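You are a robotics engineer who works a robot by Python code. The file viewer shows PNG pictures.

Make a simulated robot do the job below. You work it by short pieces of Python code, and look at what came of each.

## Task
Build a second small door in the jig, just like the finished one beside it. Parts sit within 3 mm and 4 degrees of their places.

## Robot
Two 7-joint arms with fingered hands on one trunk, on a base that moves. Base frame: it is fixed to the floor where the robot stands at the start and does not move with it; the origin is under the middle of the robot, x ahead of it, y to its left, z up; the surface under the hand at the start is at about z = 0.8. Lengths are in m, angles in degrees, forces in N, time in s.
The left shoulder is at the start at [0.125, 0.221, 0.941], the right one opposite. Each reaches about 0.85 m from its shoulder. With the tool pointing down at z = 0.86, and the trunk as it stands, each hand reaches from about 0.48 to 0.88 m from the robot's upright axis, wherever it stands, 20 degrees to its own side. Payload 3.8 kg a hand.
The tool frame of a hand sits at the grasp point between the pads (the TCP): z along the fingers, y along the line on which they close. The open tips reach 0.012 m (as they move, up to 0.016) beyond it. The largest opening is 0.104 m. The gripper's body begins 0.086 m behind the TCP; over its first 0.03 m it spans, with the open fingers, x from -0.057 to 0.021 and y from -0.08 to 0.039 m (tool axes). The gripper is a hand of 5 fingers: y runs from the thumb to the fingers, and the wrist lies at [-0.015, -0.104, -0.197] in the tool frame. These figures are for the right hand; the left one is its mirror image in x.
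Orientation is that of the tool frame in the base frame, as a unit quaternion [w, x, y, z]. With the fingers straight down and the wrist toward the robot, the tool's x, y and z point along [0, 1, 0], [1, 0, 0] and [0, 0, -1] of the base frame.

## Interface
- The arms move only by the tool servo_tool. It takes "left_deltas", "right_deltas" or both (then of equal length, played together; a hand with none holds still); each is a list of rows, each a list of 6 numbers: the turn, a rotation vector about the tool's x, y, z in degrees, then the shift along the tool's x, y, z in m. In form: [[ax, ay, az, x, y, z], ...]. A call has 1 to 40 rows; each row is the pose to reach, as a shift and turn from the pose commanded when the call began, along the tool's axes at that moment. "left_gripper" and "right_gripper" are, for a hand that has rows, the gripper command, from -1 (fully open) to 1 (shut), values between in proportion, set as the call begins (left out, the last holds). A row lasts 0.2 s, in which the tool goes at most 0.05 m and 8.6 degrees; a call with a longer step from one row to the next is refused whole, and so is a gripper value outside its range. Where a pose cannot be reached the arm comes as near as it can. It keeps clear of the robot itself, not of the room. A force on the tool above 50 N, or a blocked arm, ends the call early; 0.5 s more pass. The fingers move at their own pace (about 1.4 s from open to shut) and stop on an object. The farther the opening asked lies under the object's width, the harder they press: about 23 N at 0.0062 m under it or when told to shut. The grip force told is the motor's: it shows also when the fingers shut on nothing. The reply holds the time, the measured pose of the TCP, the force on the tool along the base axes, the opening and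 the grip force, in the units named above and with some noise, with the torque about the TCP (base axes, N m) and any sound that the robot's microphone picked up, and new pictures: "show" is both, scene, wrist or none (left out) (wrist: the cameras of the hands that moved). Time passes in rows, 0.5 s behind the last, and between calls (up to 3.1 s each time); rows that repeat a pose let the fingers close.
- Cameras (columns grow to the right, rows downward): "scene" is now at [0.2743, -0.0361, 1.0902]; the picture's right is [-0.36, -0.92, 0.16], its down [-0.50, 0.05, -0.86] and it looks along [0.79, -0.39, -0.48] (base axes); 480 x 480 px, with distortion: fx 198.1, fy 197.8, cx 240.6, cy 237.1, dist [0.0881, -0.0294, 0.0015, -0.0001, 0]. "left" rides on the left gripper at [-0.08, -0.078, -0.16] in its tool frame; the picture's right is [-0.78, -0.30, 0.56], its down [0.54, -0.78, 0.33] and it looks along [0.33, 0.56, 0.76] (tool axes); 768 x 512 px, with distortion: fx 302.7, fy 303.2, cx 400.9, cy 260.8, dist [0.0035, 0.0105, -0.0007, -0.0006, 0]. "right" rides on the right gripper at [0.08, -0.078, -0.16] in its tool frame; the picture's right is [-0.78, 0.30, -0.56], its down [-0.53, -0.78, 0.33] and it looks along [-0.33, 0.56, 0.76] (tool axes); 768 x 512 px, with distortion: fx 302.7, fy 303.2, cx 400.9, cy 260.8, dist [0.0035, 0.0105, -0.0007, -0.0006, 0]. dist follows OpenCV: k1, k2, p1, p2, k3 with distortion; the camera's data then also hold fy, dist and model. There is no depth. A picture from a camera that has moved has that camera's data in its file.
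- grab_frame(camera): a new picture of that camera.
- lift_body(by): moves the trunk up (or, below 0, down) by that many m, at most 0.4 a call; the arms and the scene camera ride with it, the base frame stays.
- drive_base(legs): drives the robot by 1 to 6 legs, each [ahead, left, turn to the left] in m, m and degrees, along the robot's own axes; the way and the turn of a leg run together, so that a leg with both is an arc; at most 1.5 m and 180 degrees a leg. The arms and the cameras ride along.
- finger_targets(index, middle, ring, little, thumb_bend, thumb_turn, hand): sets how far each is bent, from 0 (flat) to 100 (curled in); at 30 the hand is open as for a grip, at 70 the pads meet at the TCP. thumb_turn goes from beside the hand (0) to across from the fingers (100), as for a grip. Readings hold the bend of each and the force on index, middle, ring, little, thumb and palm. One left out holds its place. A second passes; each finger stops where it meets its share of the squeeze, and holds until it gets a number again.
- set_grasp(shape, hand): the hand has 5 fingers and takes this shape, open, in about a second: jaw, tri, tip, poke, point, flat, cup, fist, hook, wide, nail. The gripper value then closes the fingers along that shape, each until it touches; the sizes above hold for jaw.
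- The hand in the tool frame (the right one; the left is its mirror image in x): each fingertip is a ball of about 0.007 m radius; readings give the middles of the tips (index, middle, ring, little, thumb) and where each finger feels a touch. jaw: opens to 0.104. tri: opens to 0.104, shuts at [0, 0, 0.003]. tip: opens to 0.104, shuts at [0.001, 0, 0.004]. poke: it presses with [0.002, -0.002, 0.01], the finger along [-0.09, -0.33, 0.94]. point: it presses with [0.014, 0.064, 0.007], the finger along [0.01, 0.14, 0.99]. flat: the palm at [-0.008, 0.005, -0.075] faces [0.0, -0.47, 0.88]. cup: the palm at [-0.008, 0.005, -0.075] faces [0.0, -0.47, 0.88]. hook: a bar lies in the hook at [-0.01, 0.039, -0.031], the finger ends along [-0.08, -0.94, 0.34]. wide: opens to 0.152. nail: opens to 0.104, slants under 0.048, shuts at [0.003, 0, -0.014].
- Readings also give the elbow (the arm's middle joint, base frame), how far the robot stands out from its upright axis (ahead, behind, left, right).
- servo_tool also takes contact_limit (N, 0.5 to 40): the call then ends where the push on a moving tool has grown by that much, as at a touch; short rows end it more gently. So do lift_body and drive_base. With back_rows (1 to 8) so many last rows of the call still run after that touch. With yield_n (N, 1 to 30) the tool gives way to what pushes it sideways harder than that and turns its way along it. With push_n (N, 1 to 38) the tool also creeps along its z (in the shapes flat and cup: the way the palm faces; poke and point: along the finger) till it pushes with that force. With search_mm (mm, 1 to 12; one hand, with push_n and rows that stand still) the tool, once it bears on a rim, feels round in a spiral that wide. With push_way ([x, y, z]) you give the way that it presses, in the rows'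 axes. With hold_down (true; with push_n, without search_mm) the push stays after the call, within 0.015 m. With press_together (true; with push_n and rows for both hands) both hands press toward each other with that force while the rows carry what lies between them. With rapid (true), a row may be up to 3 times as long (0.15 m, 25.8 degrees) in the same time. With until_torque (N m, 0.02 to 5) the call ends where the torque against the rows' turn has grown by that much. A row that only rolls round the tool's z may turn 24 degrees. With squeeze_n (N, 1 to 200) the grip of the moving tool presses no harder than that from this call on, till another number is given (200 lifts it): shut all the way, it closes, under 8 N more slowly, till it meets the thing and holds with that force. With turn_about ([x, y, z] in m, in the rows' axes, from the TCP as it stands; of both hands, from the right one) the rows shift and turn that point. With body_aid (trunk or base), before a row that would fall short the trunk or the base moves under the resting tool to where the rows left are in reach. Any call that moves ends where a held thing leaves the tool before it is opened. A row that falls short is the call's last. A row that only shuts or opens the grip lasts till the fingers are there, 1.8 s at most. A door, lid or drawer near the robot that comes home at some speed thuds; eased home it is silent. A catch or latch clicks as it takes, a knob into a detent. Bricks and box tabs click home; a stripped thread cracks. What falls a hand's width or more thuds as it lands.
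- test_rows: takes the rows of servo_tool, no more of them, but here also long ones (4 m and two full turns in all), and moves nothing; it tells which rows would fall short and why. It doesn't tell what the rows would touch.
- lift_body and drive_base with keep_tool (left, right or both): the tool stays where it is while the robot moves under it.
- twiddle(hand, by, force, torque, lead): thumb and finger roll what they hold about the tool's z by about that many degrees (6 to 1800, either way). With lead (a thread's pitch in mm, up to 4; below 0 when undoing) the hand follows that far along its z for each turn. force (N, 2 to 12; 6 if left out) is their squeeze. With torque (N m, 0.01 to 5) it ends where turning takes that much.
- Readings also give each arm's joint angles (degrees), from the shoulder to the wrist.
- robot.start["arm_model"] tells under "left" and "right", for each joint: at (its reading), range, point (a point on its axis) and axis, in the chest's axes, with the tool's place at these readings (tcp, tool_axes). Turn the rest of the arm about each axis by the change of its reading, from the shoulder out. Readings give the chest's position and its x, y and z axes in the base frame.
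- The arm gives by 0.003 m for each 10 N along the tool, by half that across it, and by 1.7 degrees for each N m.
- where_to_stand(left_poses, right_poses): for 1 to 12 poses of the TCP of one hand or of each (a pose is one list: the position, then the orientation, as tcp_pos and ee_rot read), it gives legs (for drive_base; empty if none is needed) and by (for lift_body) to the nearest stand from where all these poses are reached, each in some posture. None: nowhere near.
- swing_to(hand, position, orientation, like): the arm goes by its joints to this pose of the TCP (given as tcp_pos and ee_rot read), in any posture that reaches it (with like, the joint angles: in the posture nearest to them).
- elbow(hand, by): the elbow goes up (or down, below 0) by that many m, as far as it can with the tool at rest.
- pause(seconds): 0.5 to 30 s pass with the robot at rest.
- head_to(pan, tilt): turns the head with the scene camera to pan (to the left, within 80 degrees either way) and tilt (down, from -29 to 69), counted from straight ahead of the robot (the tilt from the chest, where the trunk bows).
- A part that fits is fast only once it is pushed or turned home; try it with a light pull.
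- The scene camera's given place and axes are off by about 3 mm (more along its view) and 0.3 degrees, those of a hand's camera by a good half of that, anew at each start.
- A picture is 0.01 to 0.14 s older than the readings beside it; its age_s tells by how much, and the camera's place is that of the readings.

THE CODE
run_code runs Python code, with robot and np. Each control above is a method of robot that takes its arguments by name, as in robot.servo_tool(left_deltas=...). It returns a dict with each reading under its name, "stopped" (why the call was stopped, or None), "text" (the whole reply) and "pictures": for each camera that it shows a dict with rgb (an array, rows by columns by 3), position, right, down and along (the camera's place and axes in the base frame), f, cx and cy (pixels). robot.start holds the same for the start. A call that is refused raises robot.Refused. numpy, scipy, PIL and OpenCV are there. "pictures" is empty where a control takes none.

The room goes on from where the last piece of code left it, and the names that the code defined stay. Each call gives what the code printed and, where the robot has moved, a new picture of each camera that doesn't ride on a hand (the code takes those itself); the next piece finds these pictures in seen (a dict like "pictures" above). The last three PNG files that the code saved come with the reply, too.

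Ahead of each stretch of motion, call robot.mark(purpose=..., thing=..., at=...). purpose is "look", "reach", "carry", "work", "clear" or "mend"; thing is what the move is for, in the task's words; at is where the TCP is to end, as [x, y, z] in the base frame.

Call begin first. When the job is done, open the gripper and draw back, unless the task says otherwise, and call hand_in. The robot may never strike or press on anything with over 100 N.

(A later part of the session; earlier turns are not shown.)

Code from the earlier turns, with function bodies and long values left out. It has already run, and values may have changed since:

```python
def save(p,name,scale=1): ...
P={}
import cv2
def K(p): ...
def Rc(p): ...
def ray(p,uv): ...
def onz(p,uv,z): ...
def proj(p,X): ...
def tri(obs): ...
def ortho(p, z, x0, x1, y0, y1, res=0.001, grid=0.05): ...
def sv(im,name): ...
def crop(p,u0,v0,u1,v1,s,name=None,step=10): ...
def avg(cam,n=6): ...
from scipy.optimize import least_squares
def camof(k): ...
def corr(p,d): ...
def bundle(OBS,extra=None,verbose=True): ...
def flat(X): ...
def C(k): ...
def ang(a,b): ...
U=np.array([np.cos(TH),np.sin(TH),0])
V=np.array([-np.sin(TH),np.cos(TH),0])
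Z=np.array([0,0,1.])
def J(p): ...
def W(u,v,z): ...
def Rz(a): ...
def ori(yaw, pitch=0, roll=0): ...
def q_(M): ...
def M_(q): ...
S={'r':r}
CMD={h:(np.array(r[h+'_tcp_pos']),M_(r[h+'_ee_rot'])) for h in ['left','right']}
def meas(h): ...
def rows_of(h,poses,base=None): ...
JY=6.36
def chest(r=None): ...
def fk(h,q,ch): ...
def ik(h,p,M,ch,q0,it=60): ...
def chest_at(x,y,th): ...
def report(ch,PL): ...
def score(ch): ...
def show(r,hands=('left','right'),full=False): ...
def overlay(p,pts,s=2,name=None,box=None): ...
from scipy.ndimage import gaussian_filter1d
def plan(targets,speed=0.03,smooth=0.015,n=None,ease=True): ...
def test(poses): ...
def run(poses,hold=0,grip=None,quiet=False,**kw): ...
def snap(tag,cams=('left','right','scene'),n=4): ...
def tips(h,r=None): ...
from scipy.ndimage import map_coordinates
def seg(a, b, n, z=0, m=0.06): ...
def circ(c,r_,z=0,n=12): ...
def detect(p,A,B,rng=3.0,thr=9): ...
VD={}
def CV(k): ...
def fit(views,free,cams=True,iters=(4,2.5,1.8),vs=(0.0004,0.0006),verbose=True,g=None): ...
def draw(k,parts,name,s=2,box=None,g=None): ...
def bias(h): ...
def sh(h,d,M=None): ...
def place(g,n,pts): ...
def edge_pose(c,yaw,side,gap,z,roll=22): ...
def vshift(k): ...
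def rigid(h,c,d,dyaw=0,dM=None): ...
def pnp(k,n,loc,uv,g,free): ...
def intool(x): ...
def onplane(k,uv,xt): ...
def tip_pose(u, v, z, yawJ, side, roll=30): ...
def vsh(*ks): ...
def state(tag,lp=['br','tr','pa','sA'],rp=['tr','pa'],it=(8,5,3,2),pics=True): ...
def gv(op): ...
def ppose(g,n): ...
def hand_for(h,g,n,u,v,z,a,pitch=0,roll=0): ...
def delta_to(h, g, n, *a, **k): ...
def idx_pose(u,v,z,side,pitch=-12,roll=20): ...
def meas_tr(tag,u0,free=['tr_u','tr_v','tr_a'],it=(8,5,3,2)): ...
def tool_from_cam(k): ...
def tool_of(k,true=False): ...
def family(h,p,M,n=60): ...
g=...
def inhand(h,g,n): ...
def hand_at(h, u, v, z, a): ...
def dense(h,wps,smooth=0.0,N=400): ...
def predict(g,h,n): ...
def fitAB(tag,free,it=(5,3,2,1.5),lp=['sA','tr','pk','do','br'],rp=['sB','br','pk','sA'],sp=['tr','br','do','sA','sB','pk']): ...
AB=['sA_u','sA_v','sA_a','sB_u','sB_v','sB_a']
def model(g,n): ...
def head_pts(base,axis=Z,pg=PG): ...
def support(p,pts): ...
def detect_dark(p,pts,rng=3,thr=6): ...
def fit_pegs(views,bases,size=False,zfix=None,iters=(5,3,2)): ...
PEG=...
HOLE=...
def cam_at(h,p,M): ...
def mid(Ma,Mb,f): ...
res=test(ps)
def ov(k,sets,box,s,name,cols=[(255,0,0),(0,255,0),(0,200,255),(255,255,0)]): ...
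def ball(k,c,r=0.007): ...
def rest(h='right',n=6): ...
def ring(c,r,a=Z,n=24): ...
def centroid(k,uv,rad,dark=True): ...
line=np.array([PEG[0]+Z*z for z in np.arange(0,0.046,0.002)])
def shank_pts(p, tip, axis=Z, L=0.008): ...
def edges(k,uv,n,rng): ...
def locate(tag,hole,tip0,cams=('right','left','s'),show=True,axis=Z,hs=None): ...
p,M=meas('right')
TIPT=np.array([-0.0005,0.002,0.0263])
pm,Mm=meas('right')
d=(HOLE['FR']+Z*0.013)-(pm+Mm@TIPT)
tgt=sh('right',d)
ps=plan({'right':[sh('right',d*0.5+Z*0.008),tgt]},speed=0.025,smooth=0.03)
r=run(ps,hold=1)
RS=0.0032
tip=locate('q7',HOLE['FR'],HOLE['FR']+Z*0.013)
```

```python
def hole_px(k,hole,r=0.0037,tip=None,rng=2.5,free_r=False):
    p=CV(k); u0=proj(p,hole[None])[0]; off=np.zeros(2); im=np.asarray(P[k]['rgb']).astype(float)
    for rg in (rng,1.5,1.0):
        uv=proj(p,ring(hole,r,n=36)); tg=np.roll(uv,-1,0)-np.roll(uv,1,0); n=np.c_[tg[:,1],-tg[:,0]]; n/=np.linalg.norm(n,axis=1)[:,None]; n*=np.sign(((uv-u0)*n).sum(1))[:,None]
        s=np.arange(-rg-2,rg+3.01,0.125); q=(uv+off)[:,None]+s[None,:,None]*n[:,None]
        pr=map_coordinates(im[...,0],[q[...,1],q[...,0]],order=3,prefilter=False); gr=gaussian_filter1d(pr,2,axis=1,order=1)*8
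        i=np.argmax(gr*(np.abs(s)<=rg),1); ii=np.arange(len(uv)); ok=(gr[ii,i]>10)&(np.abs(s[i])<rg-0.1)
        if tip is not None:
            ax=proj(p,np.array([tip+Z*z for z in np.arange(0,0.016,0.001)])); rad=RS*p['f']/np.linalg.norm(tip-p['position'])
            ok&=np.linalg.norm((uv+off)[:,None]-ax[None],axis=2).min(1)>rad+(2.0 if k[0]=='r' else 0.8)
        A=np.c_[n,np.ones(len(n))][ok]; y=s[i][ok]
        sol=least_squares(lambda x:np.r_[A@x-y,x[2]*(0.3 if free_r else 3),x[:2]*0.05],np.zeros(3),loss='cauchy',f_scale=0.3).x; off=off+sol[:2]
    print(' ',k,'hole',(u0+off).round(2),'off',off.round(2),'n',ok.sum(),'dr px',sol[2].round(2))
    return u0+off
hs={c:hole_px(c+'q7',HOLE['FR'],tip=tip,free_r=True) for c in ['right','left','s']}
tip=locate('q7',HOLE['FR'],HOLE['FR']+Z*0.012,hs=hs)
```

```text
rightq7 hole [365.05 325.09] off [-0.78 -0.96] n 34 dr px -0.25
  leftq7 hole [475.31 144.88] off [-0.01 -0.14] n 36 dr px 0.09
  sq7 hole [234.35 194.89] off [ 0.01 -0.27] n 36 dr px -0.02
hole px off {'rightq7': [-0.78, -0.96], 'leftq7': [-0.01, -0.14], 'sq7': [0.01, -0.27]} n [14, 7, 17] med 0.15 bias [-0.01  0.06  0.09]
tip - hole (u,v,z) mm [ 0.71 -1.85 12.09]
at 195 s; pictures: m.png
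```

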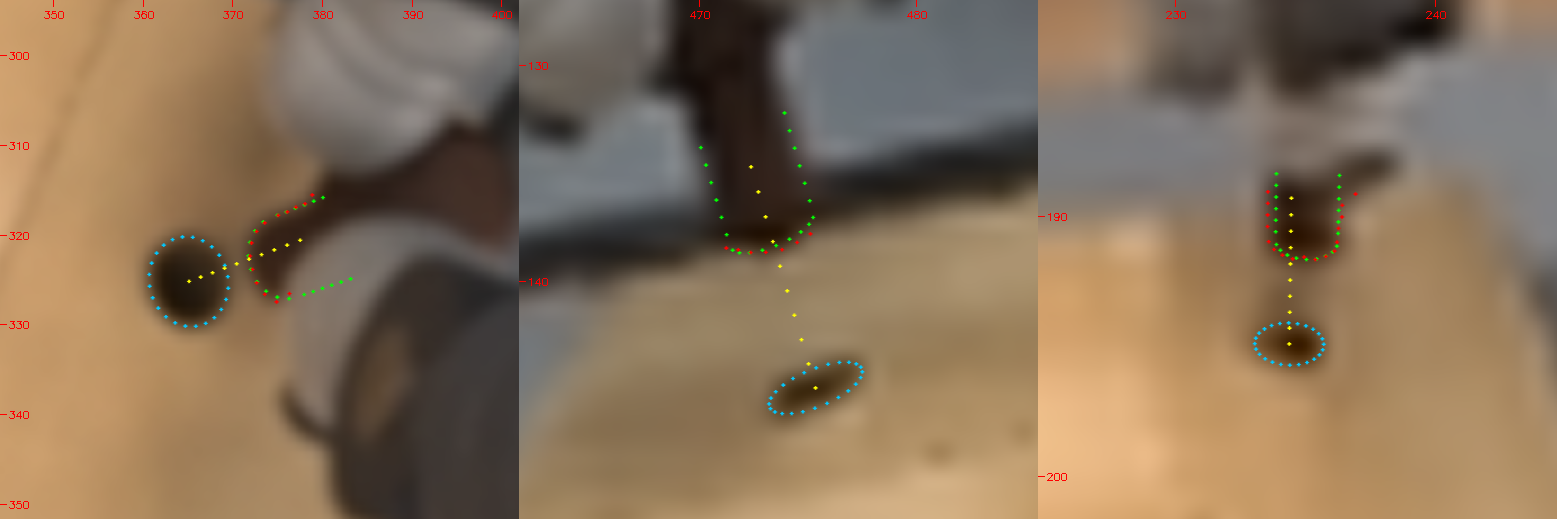

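```python
TIPPX=proj(CV('rightq7'),tip[None])[0]+hs['right']-proj(CV('rightq7'),HOLE['FR'][None])[0]; print(TIPPX)
tgt=sh('right',-U*0.0007+V*0.0017-Z*0.0085)
r=run(plan({'right':[tgt]},n=3),hold=1)
snap('q8',n=6); VD['leftq8']=np.array(VD['leftq6']); VD['sq8']=np.array(VD['sq6'])
t0=HOLE['FR']+Z*0.004
hs={c:hole_px(c+'q8',HOLE['FR'],tip=t0) for c in ['right','left','s']}
tip=locate('q8',HOLE['FR'],t0,hs=hs)
```

```text
[375.6869 322.3869]
t 196.2 stopped: None
  right J [ 0.2633 -0.094   0.8626] err mm [ 0.1 -0.3 -0.5] deg [0. 0. 0.] F [-0.2, 0.3, 0.1] M [-0.01, 0.03, 0.0] open 0.005 grip 7.8
     q [106.9, 34.0, -86.4, 93.7, 60.0, -72.3, 57.6] elb [0.4171, -0.4147, 1.0393] ff [2.9, 5.8, 0.1, 0.0, 6.1, 0.0] bend [70.0, 69.0, 100.0, 100.0, 67.0, 100.0]
  > right_touch: [[0.0054, 0.0045, 0.0035], [-0.0055, 0.0063, 0.0048], -, -, [-0.0001, -0.0047, 0.0042]]
  > right joints allow a turn about the tool's z of: [110.0, -110.0]
  rightq8 hole [372.86 323.02] off [-0.49 -1.5 ] n 16 dr px -0.04
  leftq8 hole [475.34 145.28] off [-0.03  0.11] n 26 dr px 0.07
  sq8 hole [234.35 194.8 ] off [ 0.03 -0.41] n 0 dr px 0.0
hole px off {'rightq8': [-0.49, -1.5], 'leftq8': [-0.03, 0.11], 'sq8': [0.03, -0.41]} n [7, 21, 13] med 0.12 bias [-0.02  0.07  0.27]
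tip - hole (u,v,z) mm [-0.56  0.42  5.21]
at 196 s; pictures: scene, m.png
```

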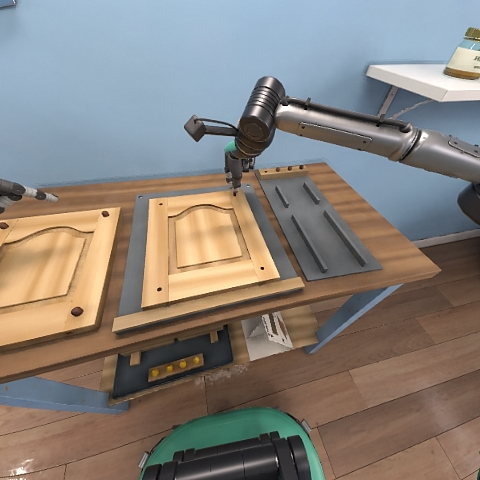

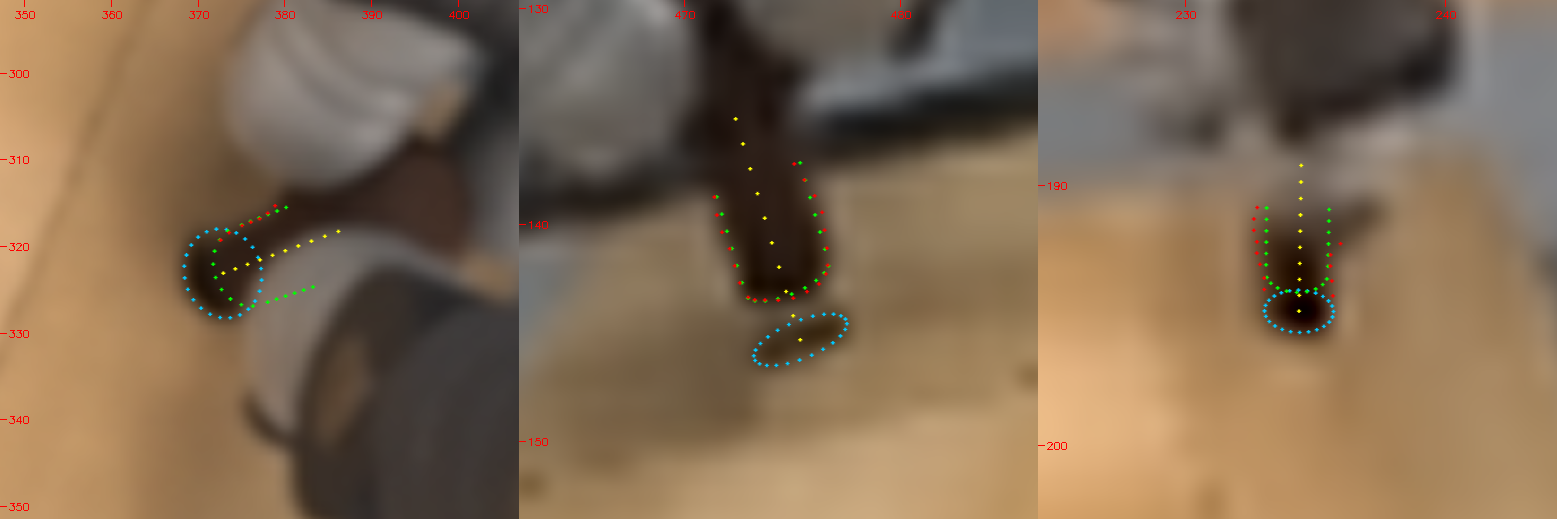

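```python
c=U*0.0004-V*0.0003
ps={'right':[sh('right',c-Z*z) for z in [0.002,0.004,0.006,0.008,0.011,0.014,0.017,0.020,0.0215]]}
r=run(ps,contact_limit=3)
print(r['right_fingertips'], r.get('right_touch'))
snap('q9',n=4)
crop(P['rightq9'],340,280,420,360,7,'r.png'); crop(P['leftq9'],450,115,500,165,12,'l.png')
```

```text
t 198.0 stopped: stopped in row 7 (right hand): the force on the tool changed by as much as was asked; the commanded pose now lies on the row's line, as far along as the tool got
  right J [ 0.2637 -0.0942  0.8519] err mm [ 0.1 -0.3 10.3] deg [0. 0. 0.] F [-0.3, -0.5, 0.6] M [0.02, -0.03, 0.01] open 0.0048 grip 7.2
     q [105.9, 34.0, -86.6, 93.7, 59.0, -71.6, 57.9] elb [0.4146, -0.414, 1.0312] ff [4.5, 7.4, 0.0, 0.0, 6.2, 0.0] bend [70.0, 69.0, 100.0, 100.0, 67.0, 100.0]
  > right_touch: [[0.0043, 0.004, 0.004], [-0.0045, 0.0057, 0.0049], -, -, [-0.0009, -0.0065, 0.0036]]
  > right joints allow a turn about the tool's z of: [110.0, -110.0]
  > stopped in row 7 (right hand): the force on the tool changed by as much as was asked; the commanded pose now lies on the row's line, as far along as the tool got
[[0.008, 0.0055, 0.0034], [-0.0091, 0.0089, 0.0037], [-0.0249, -0.0052, -0.0652], [-0.0371, -0.0059, -0.0692], [-0.0015, -0.0112, 0.0038]] [[0.0043, 0.004, 0.004], [-0.0045, 0.0057, 0.0049], None, None, [-0.0009, -0.0065, 0.0036]]
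at 198 s; pictures: scene, r.png, l.png
```

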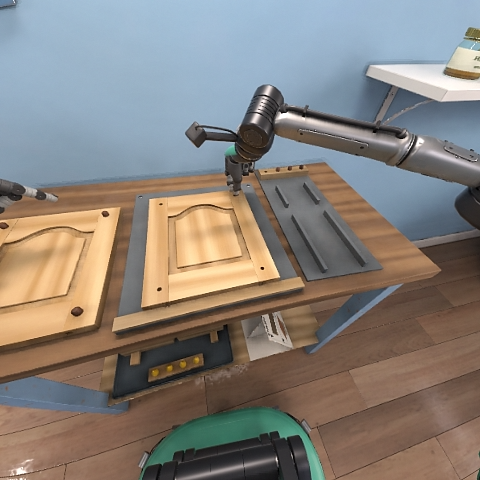

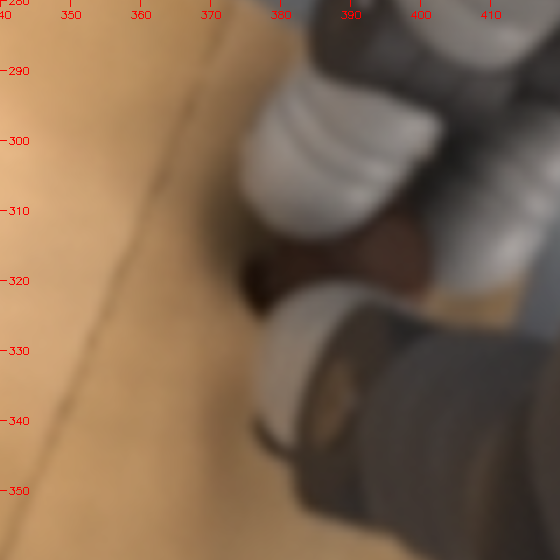

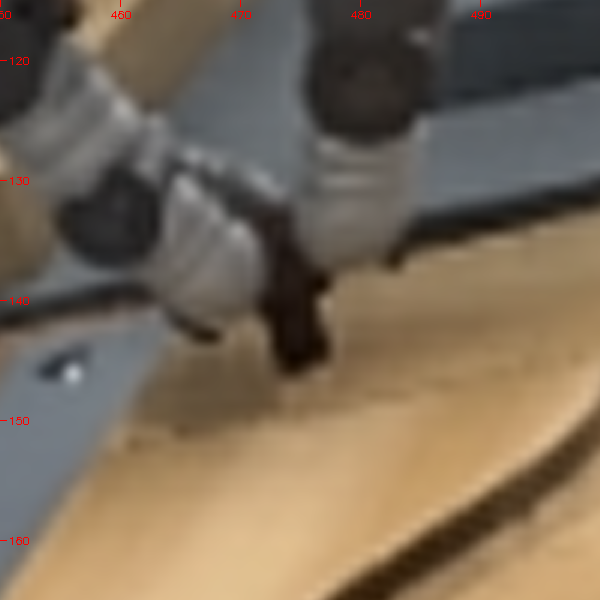

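```python
robot.mark(purpose='work',thing='peg',at=[float(x) for x in HOLE['FR']+Z*0.011])
r=run({'right':[CMD['right']]*6},push_n=7)
print(r['right_fingertips'], r.get('right_touch'))
snap('q10',n=4)
crop(P['rightq10'],340,280,420,360,7,'r.png'); crop(P['leftq10'],450,115,500,165,12,'l.png')
```

```text
t 199.6 stopped: None
  right J [ 0.2649 -0.093   0.8479] err mm [ 1.2  1.3 -4. ] deg [-0.1 -0.2 -0. ] F [0.2, -0.4, 4.8] M [-0.05, -0.02, 0.02] open 0.005 grip 7.2
     q [105.3, 34.0, -86.7, 93.7, 58.3, -71.1, 58.1] elb [0.4172, -0.413, 1.0302] ff [3.8, 7.4, 0.1, 0.0, 7.1, 0.0] bend [70.0, 69.0, 100.0, 100.0, 67.0, 100.0]
  > left_mean force: [0.02, 0.08, 0.15]
  > right_mean force: [-0.14, -0.37, 3.37]
  > right_touch: [[0.0053, 0.0042, 0.0028], [-0.0049, 0.006, 0.0062], -, -, [0.0, -0.0054, 0.003]]
  > right joints allow a turn about the tool's z of: [110.0, -110.0]
[[0.0095, 0.0063, 0.0034], [-0.0091, 0.0089, 0.0037], [-0.0249, -0.0052, -0.0652], [-0.0371, -0.0059, -0.0692], [0.0004, -0.0109, 0.0032]] [[0.0053, 0.0042, 0.0028], [-0.0049, 0.006, 0.0062], None, None, [0.0, -0.0054, 0.003]]
at 200 s; pictures: scene, r.png, l.png
```

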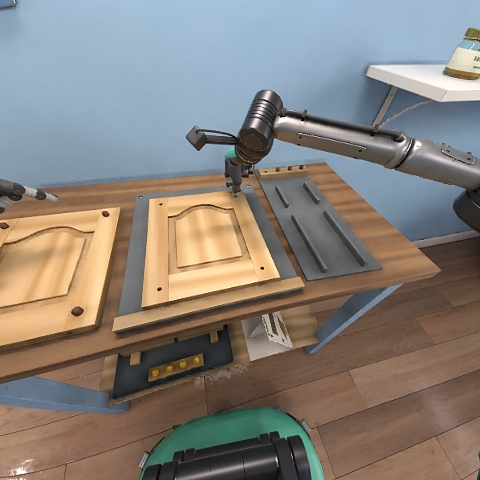

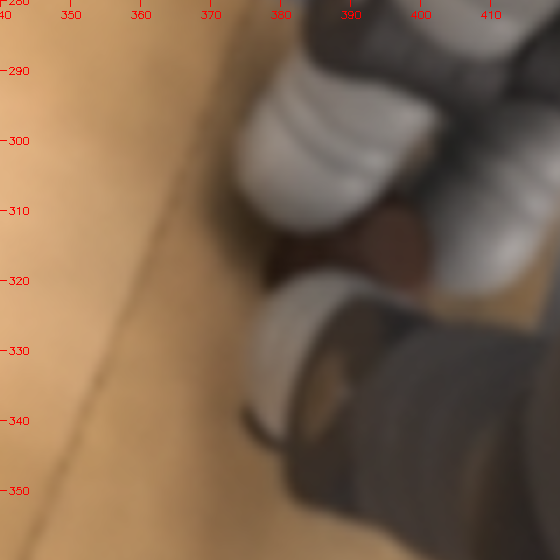

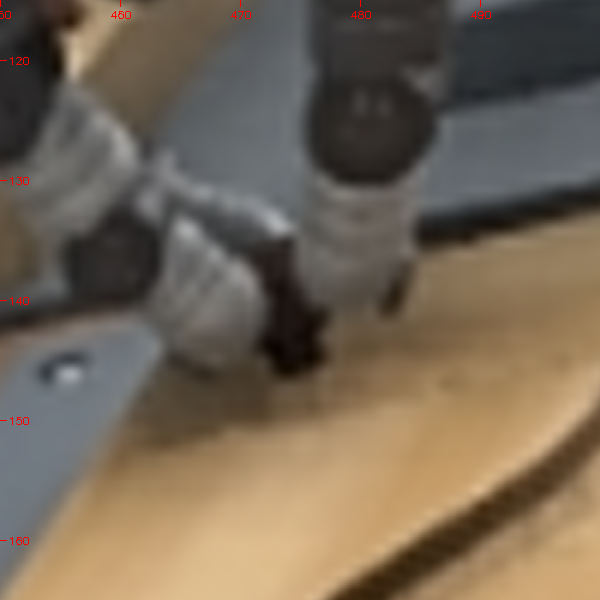

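```python
r=run({'right':[CMD['right']]*8},push_n=13,squeeze_n=12)
print(r['right_fingertips'], r.get('right_touch'))
snap('q11',n=4)
crop(P['rightq11'],340,280,420,360,7,'r.png'); VD['leftq11']=np.array(VD['leftq6']); ov('leftq11',[head_pts(HOLE['FR'])[::3]],(455,120,495,160),16,'l.png')
```

```text
t 201.4 stopped: None
  right J [ 0.2647 -0.0935  0.8439] err mm [-0.2 -0.5 -4. ] deg [ 0.2 -0.3 -0.1] F [-1.1, -0.2, 11.4] M [-0.01, -0.02, 0.04] open 0.0052 grip 11.6
     q [104.8, 34.1, -86.8, 93.7, 57.6, -70.6, 58.4] elb [0.4148, -0.414, 1.0275] ff [6.1, 10.1, 0.0, 0.0, 12.8, 0.0] bend [70.0, 70.0, 100.0, 100.0, 67.0, 100.0]
  > left_mean force: [-0.03, 0.15, -0.13]
  > right_mean force: [-0.41, -0.21, 9.95]
  > right_touch: [[0.0052, 0.0042, 0.004], [-0.006, 0.0041, 0.005], -, -, [0.0002, -0.0041, 0.0029]]
  > right joints allow a turn about the tool's z of: [110.0, -110.0]
[[0.0086, 0.0056, 0.004], [-0.0103, 0.0078, 0.0029], [-0.0249, -0.0052, -0.0652], [-0.0371, -0.0059, -0.0692], [-0.0002, -0.0101, 0.002]] [[0.0052, 0.0042, 0.004], [-0.006, 0.0041, 0.005], None, None, [0.0002, -0.0041, 0.0029]]
at 201 s; pictures: scene, r.png, l.png
```

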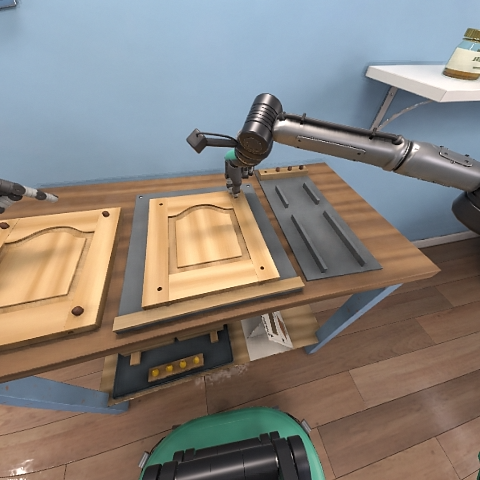

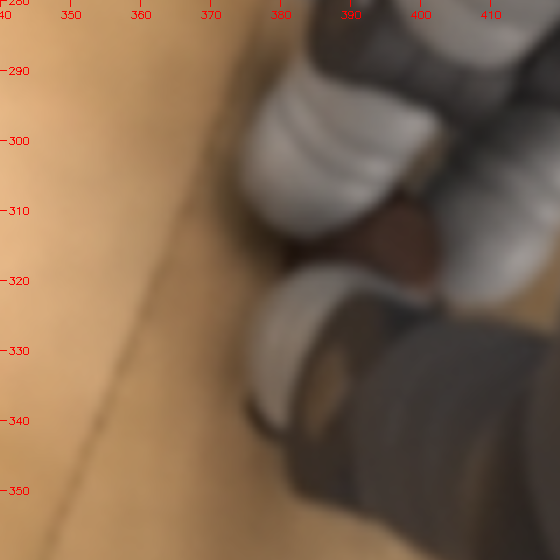

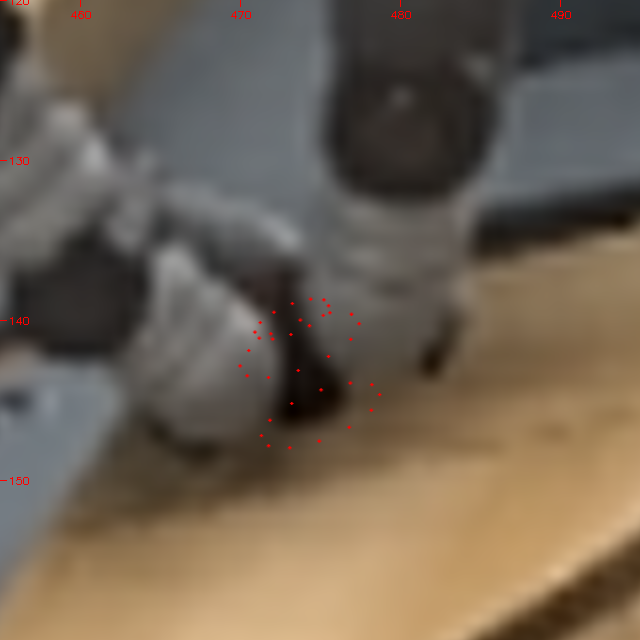

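```python
ps={'right':[sh('right',Z*0.002),sh('right',Z*0.006),sh('right',Z*0.013+U*0.001),sh('right',Z*0.018+U*0.0055)]}
r=run(ps,grip={'right':gv(0.013)})
print(r['right_fingertips'], r.get('right_touch'))
snap('q12',n=6); VD['leftq12']=np.array(VD['leftq6']); VD['sq12']=np.array(VD['sq6'])
fit({'leftq12':['sAo','tre','bre','sBo','do'],'sq12':['sAo','tre','bre','sBo','do']},[],cams=False,iters=(3,2,1.5),vs=(0.002,0.004),g=g)
crop(P['rightq12'],340,280,420,360,7,'r.png'); ov('leftq12',[head_pts(HOLE['FR'])[::3]],(455,120,495,160),16,'l.png')
```

```text
t 202.6 stopped: None
  right J [ 0.2689 -0.0932  0.8546] err mm [-1.3  0.2 -7.3] deg [-0.1  0.6  0.1] F [-0.2, 0.1, 0.0] M [0.01, 0.01, -0.02] open 0.0131 grip 0.0
     q [105.5, 33.2, -85.9, 92.2, 59.0, -71.7, 56.9] elb [0.4188, -0.409, 1.0304] ff [0.0, 0.1, 0.0, 0.0, 0.0, 0.0] bend [66.0, 66.0, 99.0, 100.0, 65.0, 100.0]
  > right joints allow a turn about the tool's z of: [100.0, -110.0]
[[0.009, 0.0124, 0.0044], [-0.0099, 0.0133, 0.0028], [-0.0252, -0.0076, -0.0614], [-0.0375, -0.008, -0.0674], [0.0002, -0.0144, 0.0038]] None
leftq12 view mm [-1.  -0.2  0.7] deg [ 0.1   0.03 -0.01] {'sAo': (65, 0.26), 'tre': (16, 0.04), 'bre': (28, 0.17), 'sBo': (52, 0.1), 'do': (34, 0.41)}
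sq12 view mm [ 0.7 -0.7 -0.6] deg [-0.09 -0.02 -0.01] {'sAo': (68, 0.11), 'tre': (16, 0.1), 'bre': (28, 0.1), 'sBo': (57, 0.16), 'do': (42, 0.12)}
{}
at 203 s; pictures: scene, r.png, l.png
```

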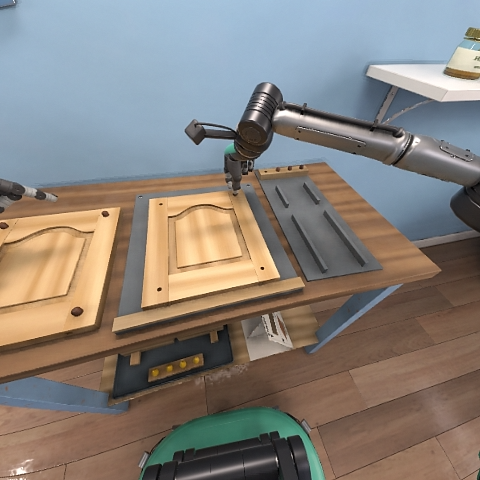

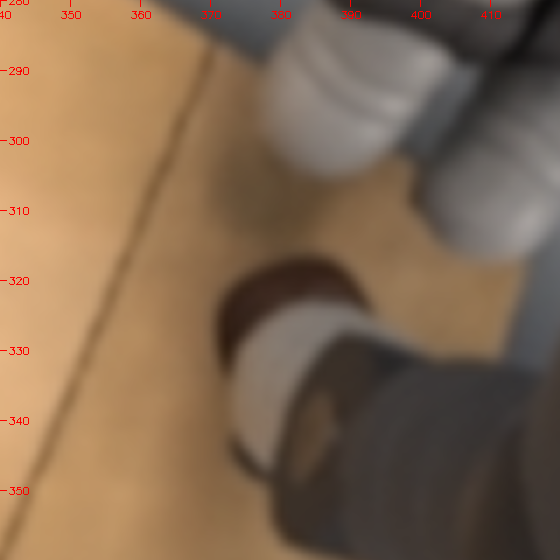

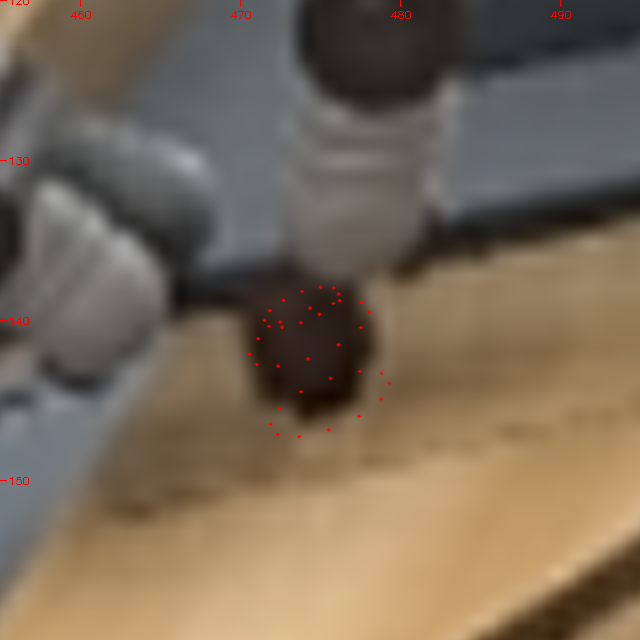

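```python
CMD['right']=meas('right')
ps={'right':[sh('right',Z*0.004+U*0.001)]*2}
r=run(ps,grip={'right':1.0},squeeze_n=15)
print(r['right_fingertips'], r.get('right_touch'),J(tips('right'))[[0,1,4]].round(4))
if not r['stopped']:
    r=run({'right':[CMD['right']]*10},push_n=22)
    print(r['right_fingertips'], r.get('right_touch'),J(tips('right'))[[0,1,4]].round(4))
snap('q13',n=6); VD['leftq13']=np.array(VD['leftq12']); VD['sq13']=np.array(VD['sq12'])
fit({'leftq13':['sAo','tre','bre','sBo','do'],'sq13':['sAo','tre','bre','sBo','do']},[],cams=False,iters=(3,2,1.5),vs=(0.002,0.004),g=g)
crop(P['rightq13'],340,280,420,360,7,'r.png'); ov('leftq13',[head_pts(HOLE['FR'])[::3]],(455,120,495,160),16,'l.png')
```

```text
t 203.5 stopped: None
  right J [ 0.2708 -0.0939  0.8585] err mm [ 0.9 -0.7 -0.1] deg [0. 0. 0.] F [0.1, 0.1, 0.5] M [0.01, 0.05, 0.0] open 0.0 grip 6.0
     q [105.8, 33.1, -85.6, 91.8, 59.4, -71.9, 56.5] elb [0.4154, -0.4103, 1.036] ff [0.0, 0.1, 0.0, 0.0, 0.0, 0.0] bend [70.0, 71.0, 95.0, 96.0, 71.0, 100.0]
  > right joints allow a turn about the tool's z of: [100.0, -110.0]
[[0.0087, 0.0041, 0.0041], [-0.0095, 0.0044, 0.0038], [-0.025, -0.007, -0.0555], [-0.0368, -0.0079, -0.0611], [-0.0004, -0.0068, 0.003]] None [[ 0.275  -0.0852  0.8544]
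 [ 0.2752 -0.1034  0.8547]
 [ 0.264  -0.0943  0.8555]]
t 205.6 stopped: None
  right J [ 0.2707 -0.0916  0.851 ] err mm [ 0.8  1.6 -7.6] deg [ 0.3 -0.6 -0. ] F [-4.2, -1.6, 21.5] M [0.05, 0.12, 0.01] open 0.0 grip 15.3
     q [104.5, 33.1, -85.6, 92.0, 58.0, -70.8, 57.1] elb [0.4171, -0.4086, 1.0291] ff [0.0, 0.0, 0.1, 0.1, 34.0, 0.1] bend [71.0, 71.0, 100.0, 100.0, 73.0, 100.0]
  > left_mean force: [0.0, 0.06, 0.02]
  > right_mean force: [-2.37, -0.49, 15.34]
  > right_touch: [-, -, -, -, [0.0019, -0.0019, 0.0067]]
  > right joints allow a turn about the tool's z of: [100.0, -110.0]
  > heard: snap
[[0.01, 0.0028, 0.0039], [-0.0089, 0.0031, 0.0024], [-0.0251, -0.0037, -0.0655], [-0.0374, -0.0054, -0.0698], [0.0002, -0.0014, 0.0009]] [None, None, None, None, [0.0019, -0.0019, 0.0067]] [[ 0.2736 -0.0816  0.8472]
 [ 0.2738 -0.1005  0.8486]
 [ 0.2693 -0.0914  0.8501]]
leftq13 view mm [-0.1  0.9  1. ] deg [0.07 0.12 0.06] {'sAo': (62, 0.25), 'tre': (16, 0.03), 'bre': (28, 0.15), 'sBo': (51, 0.14), 'do': (36, 0.33)}
sq13 view mm [ 0.4 -0.6 -0.8] deg [-0.07  0.04 -0.02] {'sAo': (67, 0.14), 'tre': (16, 0.1), 'bre': (28, 0.15), 'sBo': (56, 0.12), 'do': (42, 0.09)}
{}
at 206 s; pictures: scene, r.png, l.png
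```

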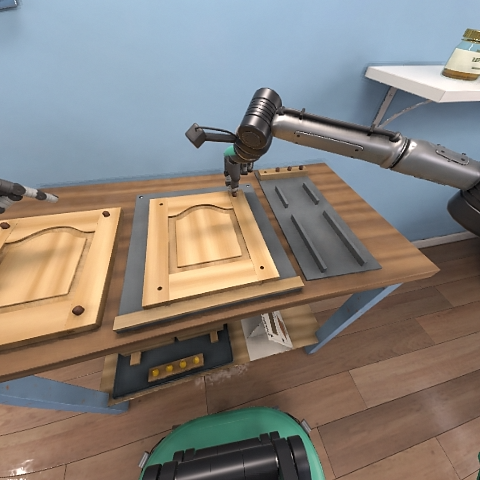

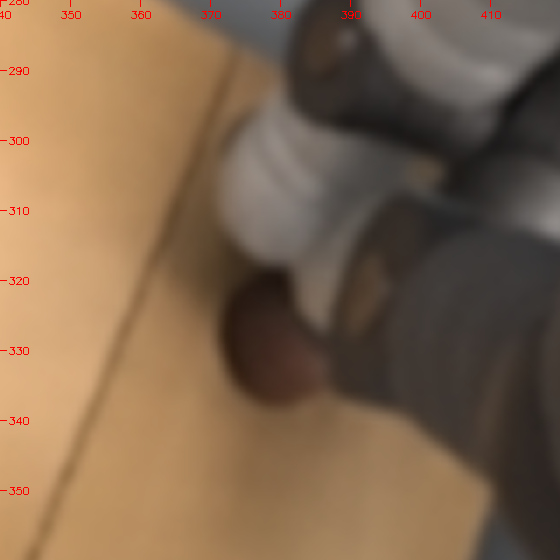

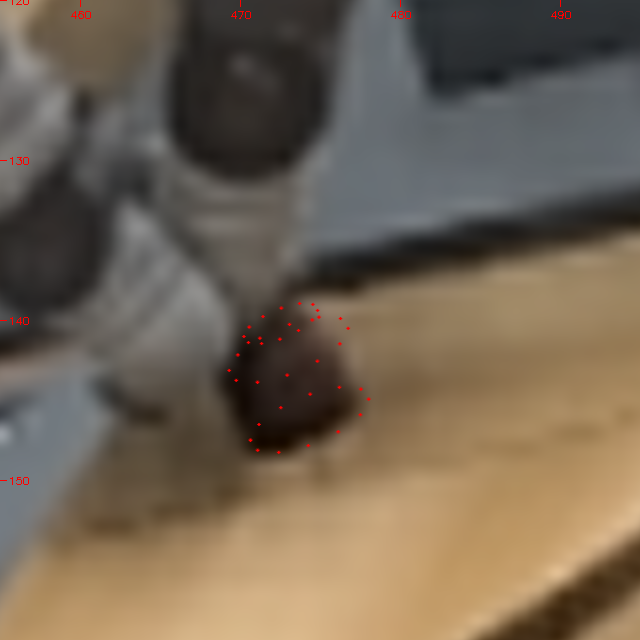

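```python
import re,ast
def sync(h,M):
    res=robot.test_rows(**{h+'_deltas':[[0,0,0,0,0,0]]})
    ft=np.array(ast.literal_eval(re.search(r'\[\[.*\]\]',res['text']).group(0)))
    p=(ft-np.array(S['r'][h+'_fingertips'])@M.T).mean(0); print('cmd',J(p).round(4),'meas',J(meas(h)[0]).round(4)); CMD[h]=(p,M)
sync('right',ori(JY))
print(res.keys())
```

```text
cmd [ 0.2704 -0.0942  0.837 ] meas [ 0.2707 -0.0916  0.851 ]
dict_keys(['stopped', 'text', 'every row is in reach', 'left fingertips at the last pose, as now bent (base frame)', 'right fingertips at the last pose, as now bent (base frame)', 'pictures'])
at 206 s; pictures: scene
```

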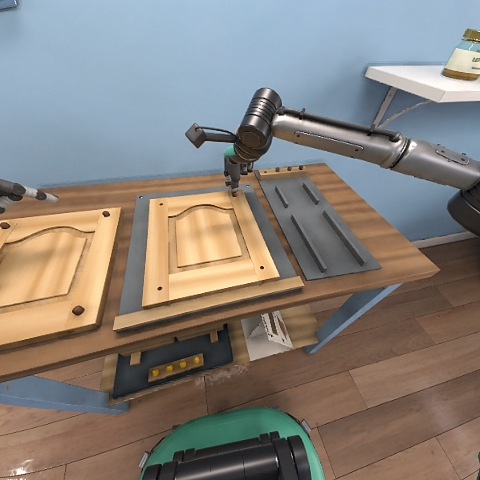

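```python
def clear_up(z=0.866):
    robot.mark(purpose='clear',thing='peg',at=[float(x) for x in sh('right',Z*(z-CMD['right'][0][2]))[0]])
    return run(plan({'right':[sh('right',Z*(z-CMD['right'][0][2]))]},n=3,ease=False),quiet=True)
def reach_peg(i,z=0.8475,speed=0.028,via=None):
    tg=W(*(J(PEG[i])[:2]+[-0.0012,0.0018]),z)
    p0=CMD['right'][0]; M0=CMD['right'][1]; Mt=ori(JY)
    a=p0+(tg-p0)*0.35; a[2]=0.885; b=p0+(tg-p0)*0.92; b[2]=0.876; c=tg.copy(); c[2]=0.864
    ps=plan({'right':[(a,mid(M0,Mt,0.4)),(b,mid(M0,Mt,0.97)),(c,Mt),(tg,Mt)]},speed=speed,smooth=0.010)
    return ps
r=clear_up(); show(r,['right'])
ps=reach_peg(1); print([J(p).round(3).tolist() for p,_ in ps['right']])
robot.mark(purpose='reach',thing='peg',at=[float(x) for x in PEG[1]+Z*0.011])
r=run(ps,grip={'right':gv(0.020)},hold=1)
def peg_look(tag,i):
    snap(tag,n=5); VD['left'+tag]=np.array(VD['leftq12']); VD['s'+tag]=np.array(VD['sq12'])
    b=fit_pegs(['right'+tag],[PEG[i]],zfix=0.8271); p,M=tool_of('right'+tag)
    print('peg in tool (cam-based)',(M.T@(b[0]-p)*1000).round(1))
    ov('right'+tag,[head_pts(b[0])[::2]],(340,260,440,360),7,'r.png'); return b[0],p,M
print('reference at grasp 1:',(tool_of('rightq4')[1].T@(fit_pegs(['rightq4'],[PEG[0]],zfix=0.8271)[0]-tool_of('rightq4')[0])*1000).round(1))
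b,p,M=peg_look('q14',1)
crop(P['leftq14'],420,80,500,160,8,'l.png')
```

```text
t 207.1 stopped: None
  right J [ 0.2699 -0.0932  0.8662] err mm [-0.5  1.   0.2] deg [ 0.1 -0.2 -0.3] F [0.1, 0.6, 0.6] M [-0.01, 0.0, 0.01] open 0.0 grip 14.9
     q [105.8, 33.0, -84.3, 91.9, 59.5, -73.1, 56.0] elb [0.4204, -0.4051, 1.0337] ff [0.0, 0.0, 0.0, 0.1, 0.0, 0.1] bend [71.0, 71.0, 100.0, 100.0, 73.0, 100.0]
  > right joints allow a turn about the tool's z of: [100.0, -110.0]
[[0.274, -0.101, 0.868], [0.284, -0.116, 0.873], [0.296, -0.137, 0.88], [0.309, -0.158, 0.884], [0.322, -0.179, 0.882], [0.335, -0.2, 0.88], [0.348, -0.222, 0.878], [0.36, -0.242, 0.875], [0.368, -0.256, 0.864], [0.37, -0.259, 0.853], [0.371, -0.26, 0.847]]
t 209.8 stopped: None
  right J [ 0.3694 -0.26    0.8468] err mm [-1.1 -0.5 -0.7] deg [ 0.1 -0.2 -0.3] F [0.2, 0.6, 1.0] M [0.02, 0.0, -0.06] open 0.0188 grip 0.0
     q [101.8, 31.9, -79.0, 56.5, 69.8, -59.8, 20.5] elb [0.4194, -0.4028, 1.0199] ff [0.1, 0.1, 0.0, 0.0, 0.0, 0.0] bend [62.0, 62.0, 95.0, 96.0, 63.0, 100.0]
  > right joints allow a turn about the tool's z of: [70.0, -40.0]
n 16 med 0.09 [[0.3726, -0.2218, 0.8271]] {'r': 0.0062, 'h1': 0.0079, 'r2': 0.0038, 'H': 0.0108}
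reference at grasp 1: [0.5 0.9 8.1]
n 22 med 0.09 [[0.3715, -0.2627, 0.8271]] {'r': 0.0062, 'h1': 0.0079, 'r2': 0.0038, 'H': 0.0108}
peg in tool (cam-based) [-0.6  1.4 18.2]
at 210 s; pictures: scene, r.png, l.png
```

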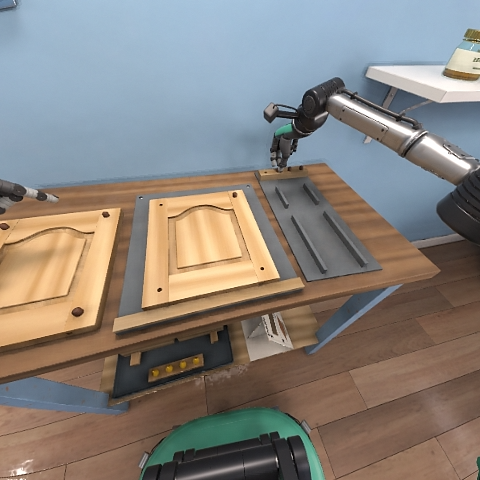

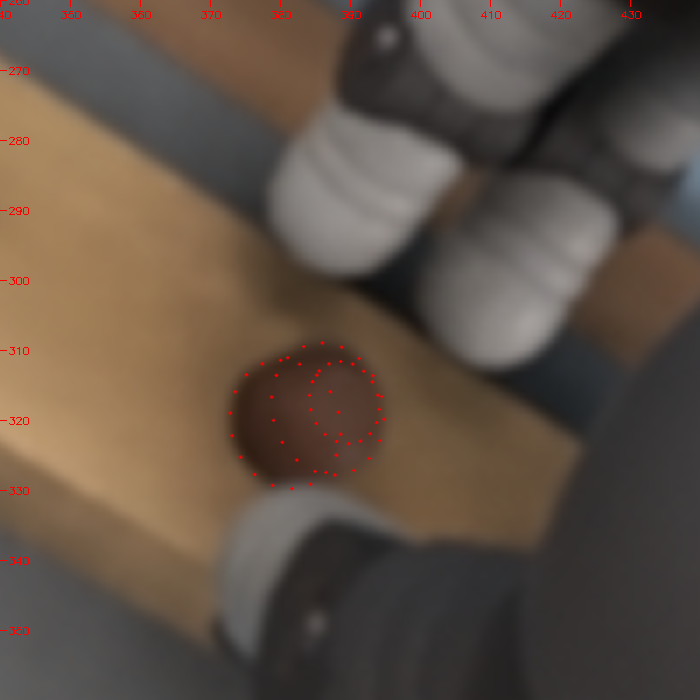

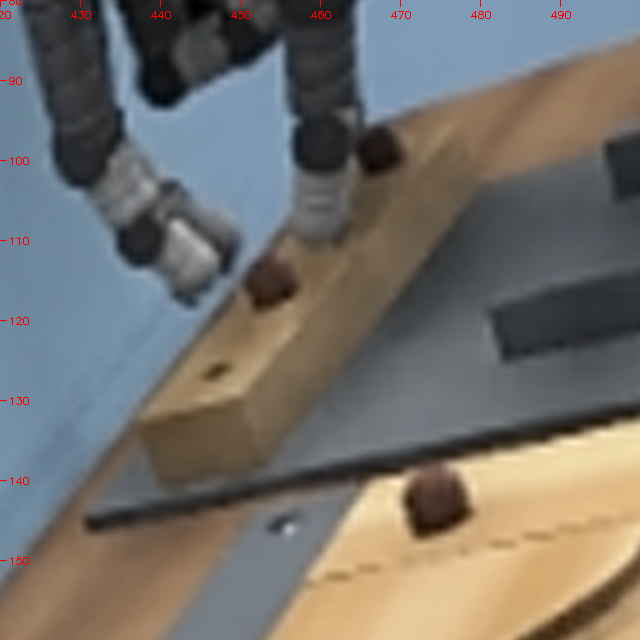

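```python
g0=dict(g); print({k:round(float(v),4) for k,v in g.items() if k[:2] in('sA','sB','tr','br')})
fit({'leftq14':['sAo','tre','bre','sBo','do'],'sq14':['sAo','tre','bre','sBo','do']},AB,cams=False,iters=(3,2,1.5),vs=(0.002,0.004),g=g)
gq14=dict(g); g.update(g0)
fit({'leftq2':['sAo','tre','bre','sBo','do'],'sq2':['sAo','tre','bre','sBo','do']},AB,cams=False,iters=(3,2,1.5),vs=(0.002,0.004),g=g)
gq2=dict(g); g.update(g0)
print({k:round(float(gq14[k]-gq2[k])*(1000 if k[-1]!='a' else 1),3) for k in AB})
a=crop(P['leftq2'],440,70,720,190,4); b_=crop(P['leftq14'],440,70,720,190,4); sv(np.concatenate([a,b_]),'l.png')
a=crop(P['rightq1'],100,220,280,400,4); sv(a,'r.png')
```

```text
{'br_u': 0.0011, 'br_v': -0.0005, 'br_a': -0.0837, 'br_z': 0.8318, 'br_dz': 0.0062, 'tr_u': 0.2912, 'tr_v': -0.0003, 'tr_a': 0.0998, 'tr_z': 0.8318, 'sA_u': 0.1462, 'sA_v': 0.0792, 'sA_a': -0.0218, 'sA_z': 0.832, 'sB_u': 0.1464, 'sB_v': -0.0807, 'sB_a': 180.0728, 'sB_z': 0.832, 'tr_pitch_a': 0.0, 'tr_roll_a': 0.0, 'sA_pitch_a': 0.0, 'sA_roll_a': 0.0, 'sB_pitch_a': 0.0, 'sB_roll_a': 0.0}
leftq14 view mm [-1.9 -0.2  0.2] deg [ 0.09  0.16 -0.05] {'sAo': (66, 0.11), 'tre': (16, 0.04), 'bre': (28, 0.2), 'sBo': (61, 0.15), 'do': (34, 0.14)}
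sq14 view mm [-0.2 -0.1 -0.8] deg [-0.02  0.06  0.01] {'sAo': (68, 0.16), 'tre': (16, 0.08), 'bre': (28, 0.12), 'sBo': (65, 0.18), 'do': (42, 0.12)}
{'sA_u': 0.1465, 'sA_v': 0.08, 'sA_a': -0.0146, 'sB_u': 0.1462, 'sB_v': -0.0805, 'sB_a': 179.9915}
leftq2 view mm [-0.9  1.2  2. ] deg [0.2  0.15 0.06] {'sAo': (66, 0.14), 'tre': (16, 0.06), 'bre': (28, 0.19), 'sBo': (68, 0.12), 'do': (34, 0.11)}
sq2 view mm [-0.  -0.2 -0.6] deg [-0.04  0.02  0.02] {'sAo': (67, 0.13), 'tre': (16, 0.12), 'bre': (28, 0.12), 'sBo': (68, 0.12), 'do': (42, 0.08)}
{'sA_u': 0.1465, 'sA_v': 0.08, 'sA_a': -0.005, 'sB_u': 0.146, 'sB_v': -0.0802, 'sB_a': 180.1015}
{'sA_u': 0.022, 'sA_v': 0.032, 'sA_a': -0.01, 'sB_u': 0.203, 'sB_v': -0.322, 'sB_a': -0.11}
at 210 s; pictures: l.png, r.png
```

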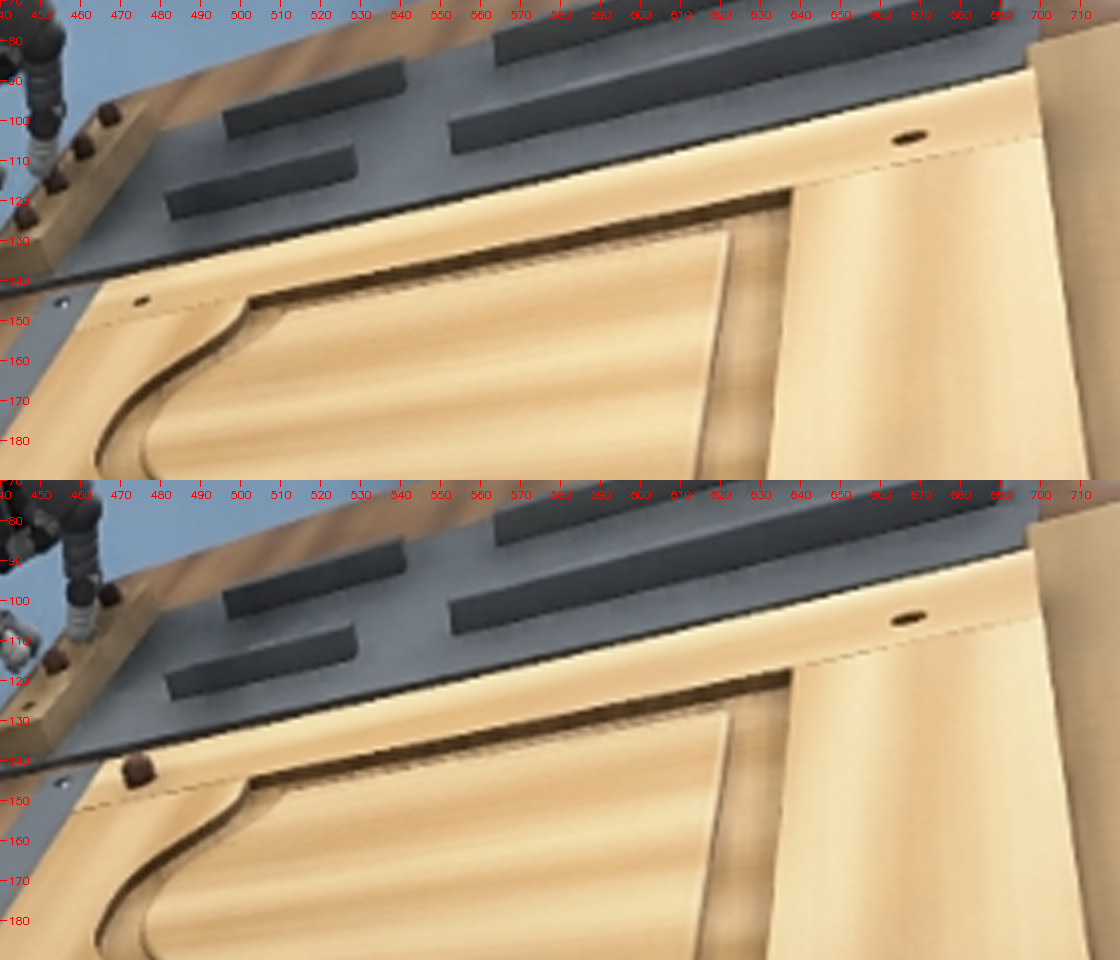

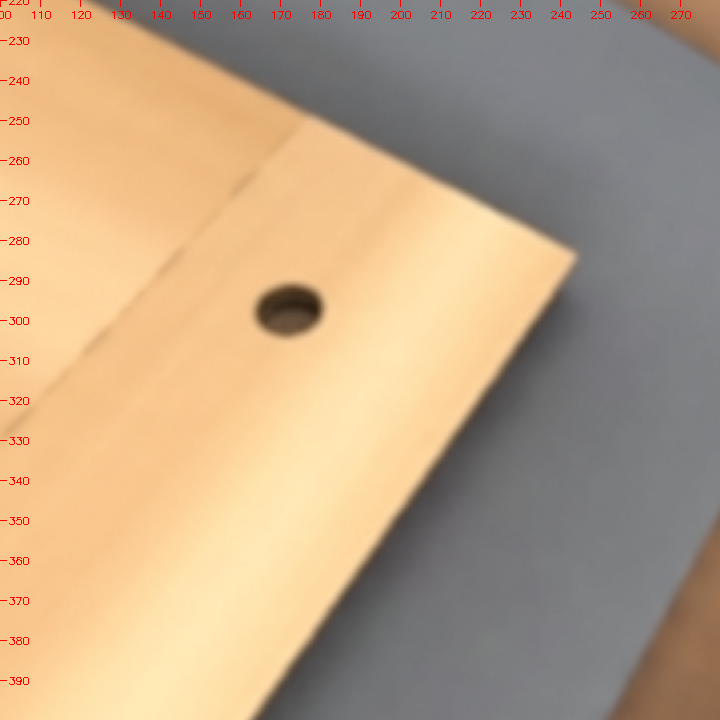

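```python
def carry_plan(hole,yaw,h=0.013,top=0.892,speed=0.03,tipt=None):
    tipt=np.array([-0.0005,0.002,0.0263]) if tipt is None else tipt
    p0,M0=CMD['right']; Mt=ori(JY+yaw); tg=hole+Z*h-Mt@tipt
    up=p0.copy(); up[2]=max(p0[2],0.868)
    a=up+(tg-up)*0.25; a[2]=top; b=up+(tg-up)*0.85; b[2]=top-0.004
    w=[(a,mid(M0,Mt,0.25)),(b,mid(M0,Mt,0.92)),(tg,Mt)]
    return plan({'right':w},speed=speed,smooth=0.015)
for yaw in (45,60):
    ps=carry_plan(HOLE['NR'],yaw); e=ps['right'][-1]; ps['right']+=[(e[0]-Z*0.02,e[1]),(e[0]-Z*0.04,e[1])]
    print(yaw,len(ps['right'])); test(ps)
```

```text
45 20
test: every row is in reach
right fingertips at the last pose, as now bent (base frame): [[0.477, -0.128, 0.826], [0.491, -0.139, 0.826], [0.488, -0.168, 0.885], [0.496, -0.176, 0.892], [0.462, -0.161, 0.827]]
60 20
test: every row is in reach
right fingertips at the last pose, as now bent (base frame): [[0.473, -0.128, 0.826], [0.489, -0.135, 0.826], [0.494, -0.164, 0.885], [0.503, -0.169, 0.892], [0.467, -0.163, 0.827]]
at 210 s; pictures: scene
```

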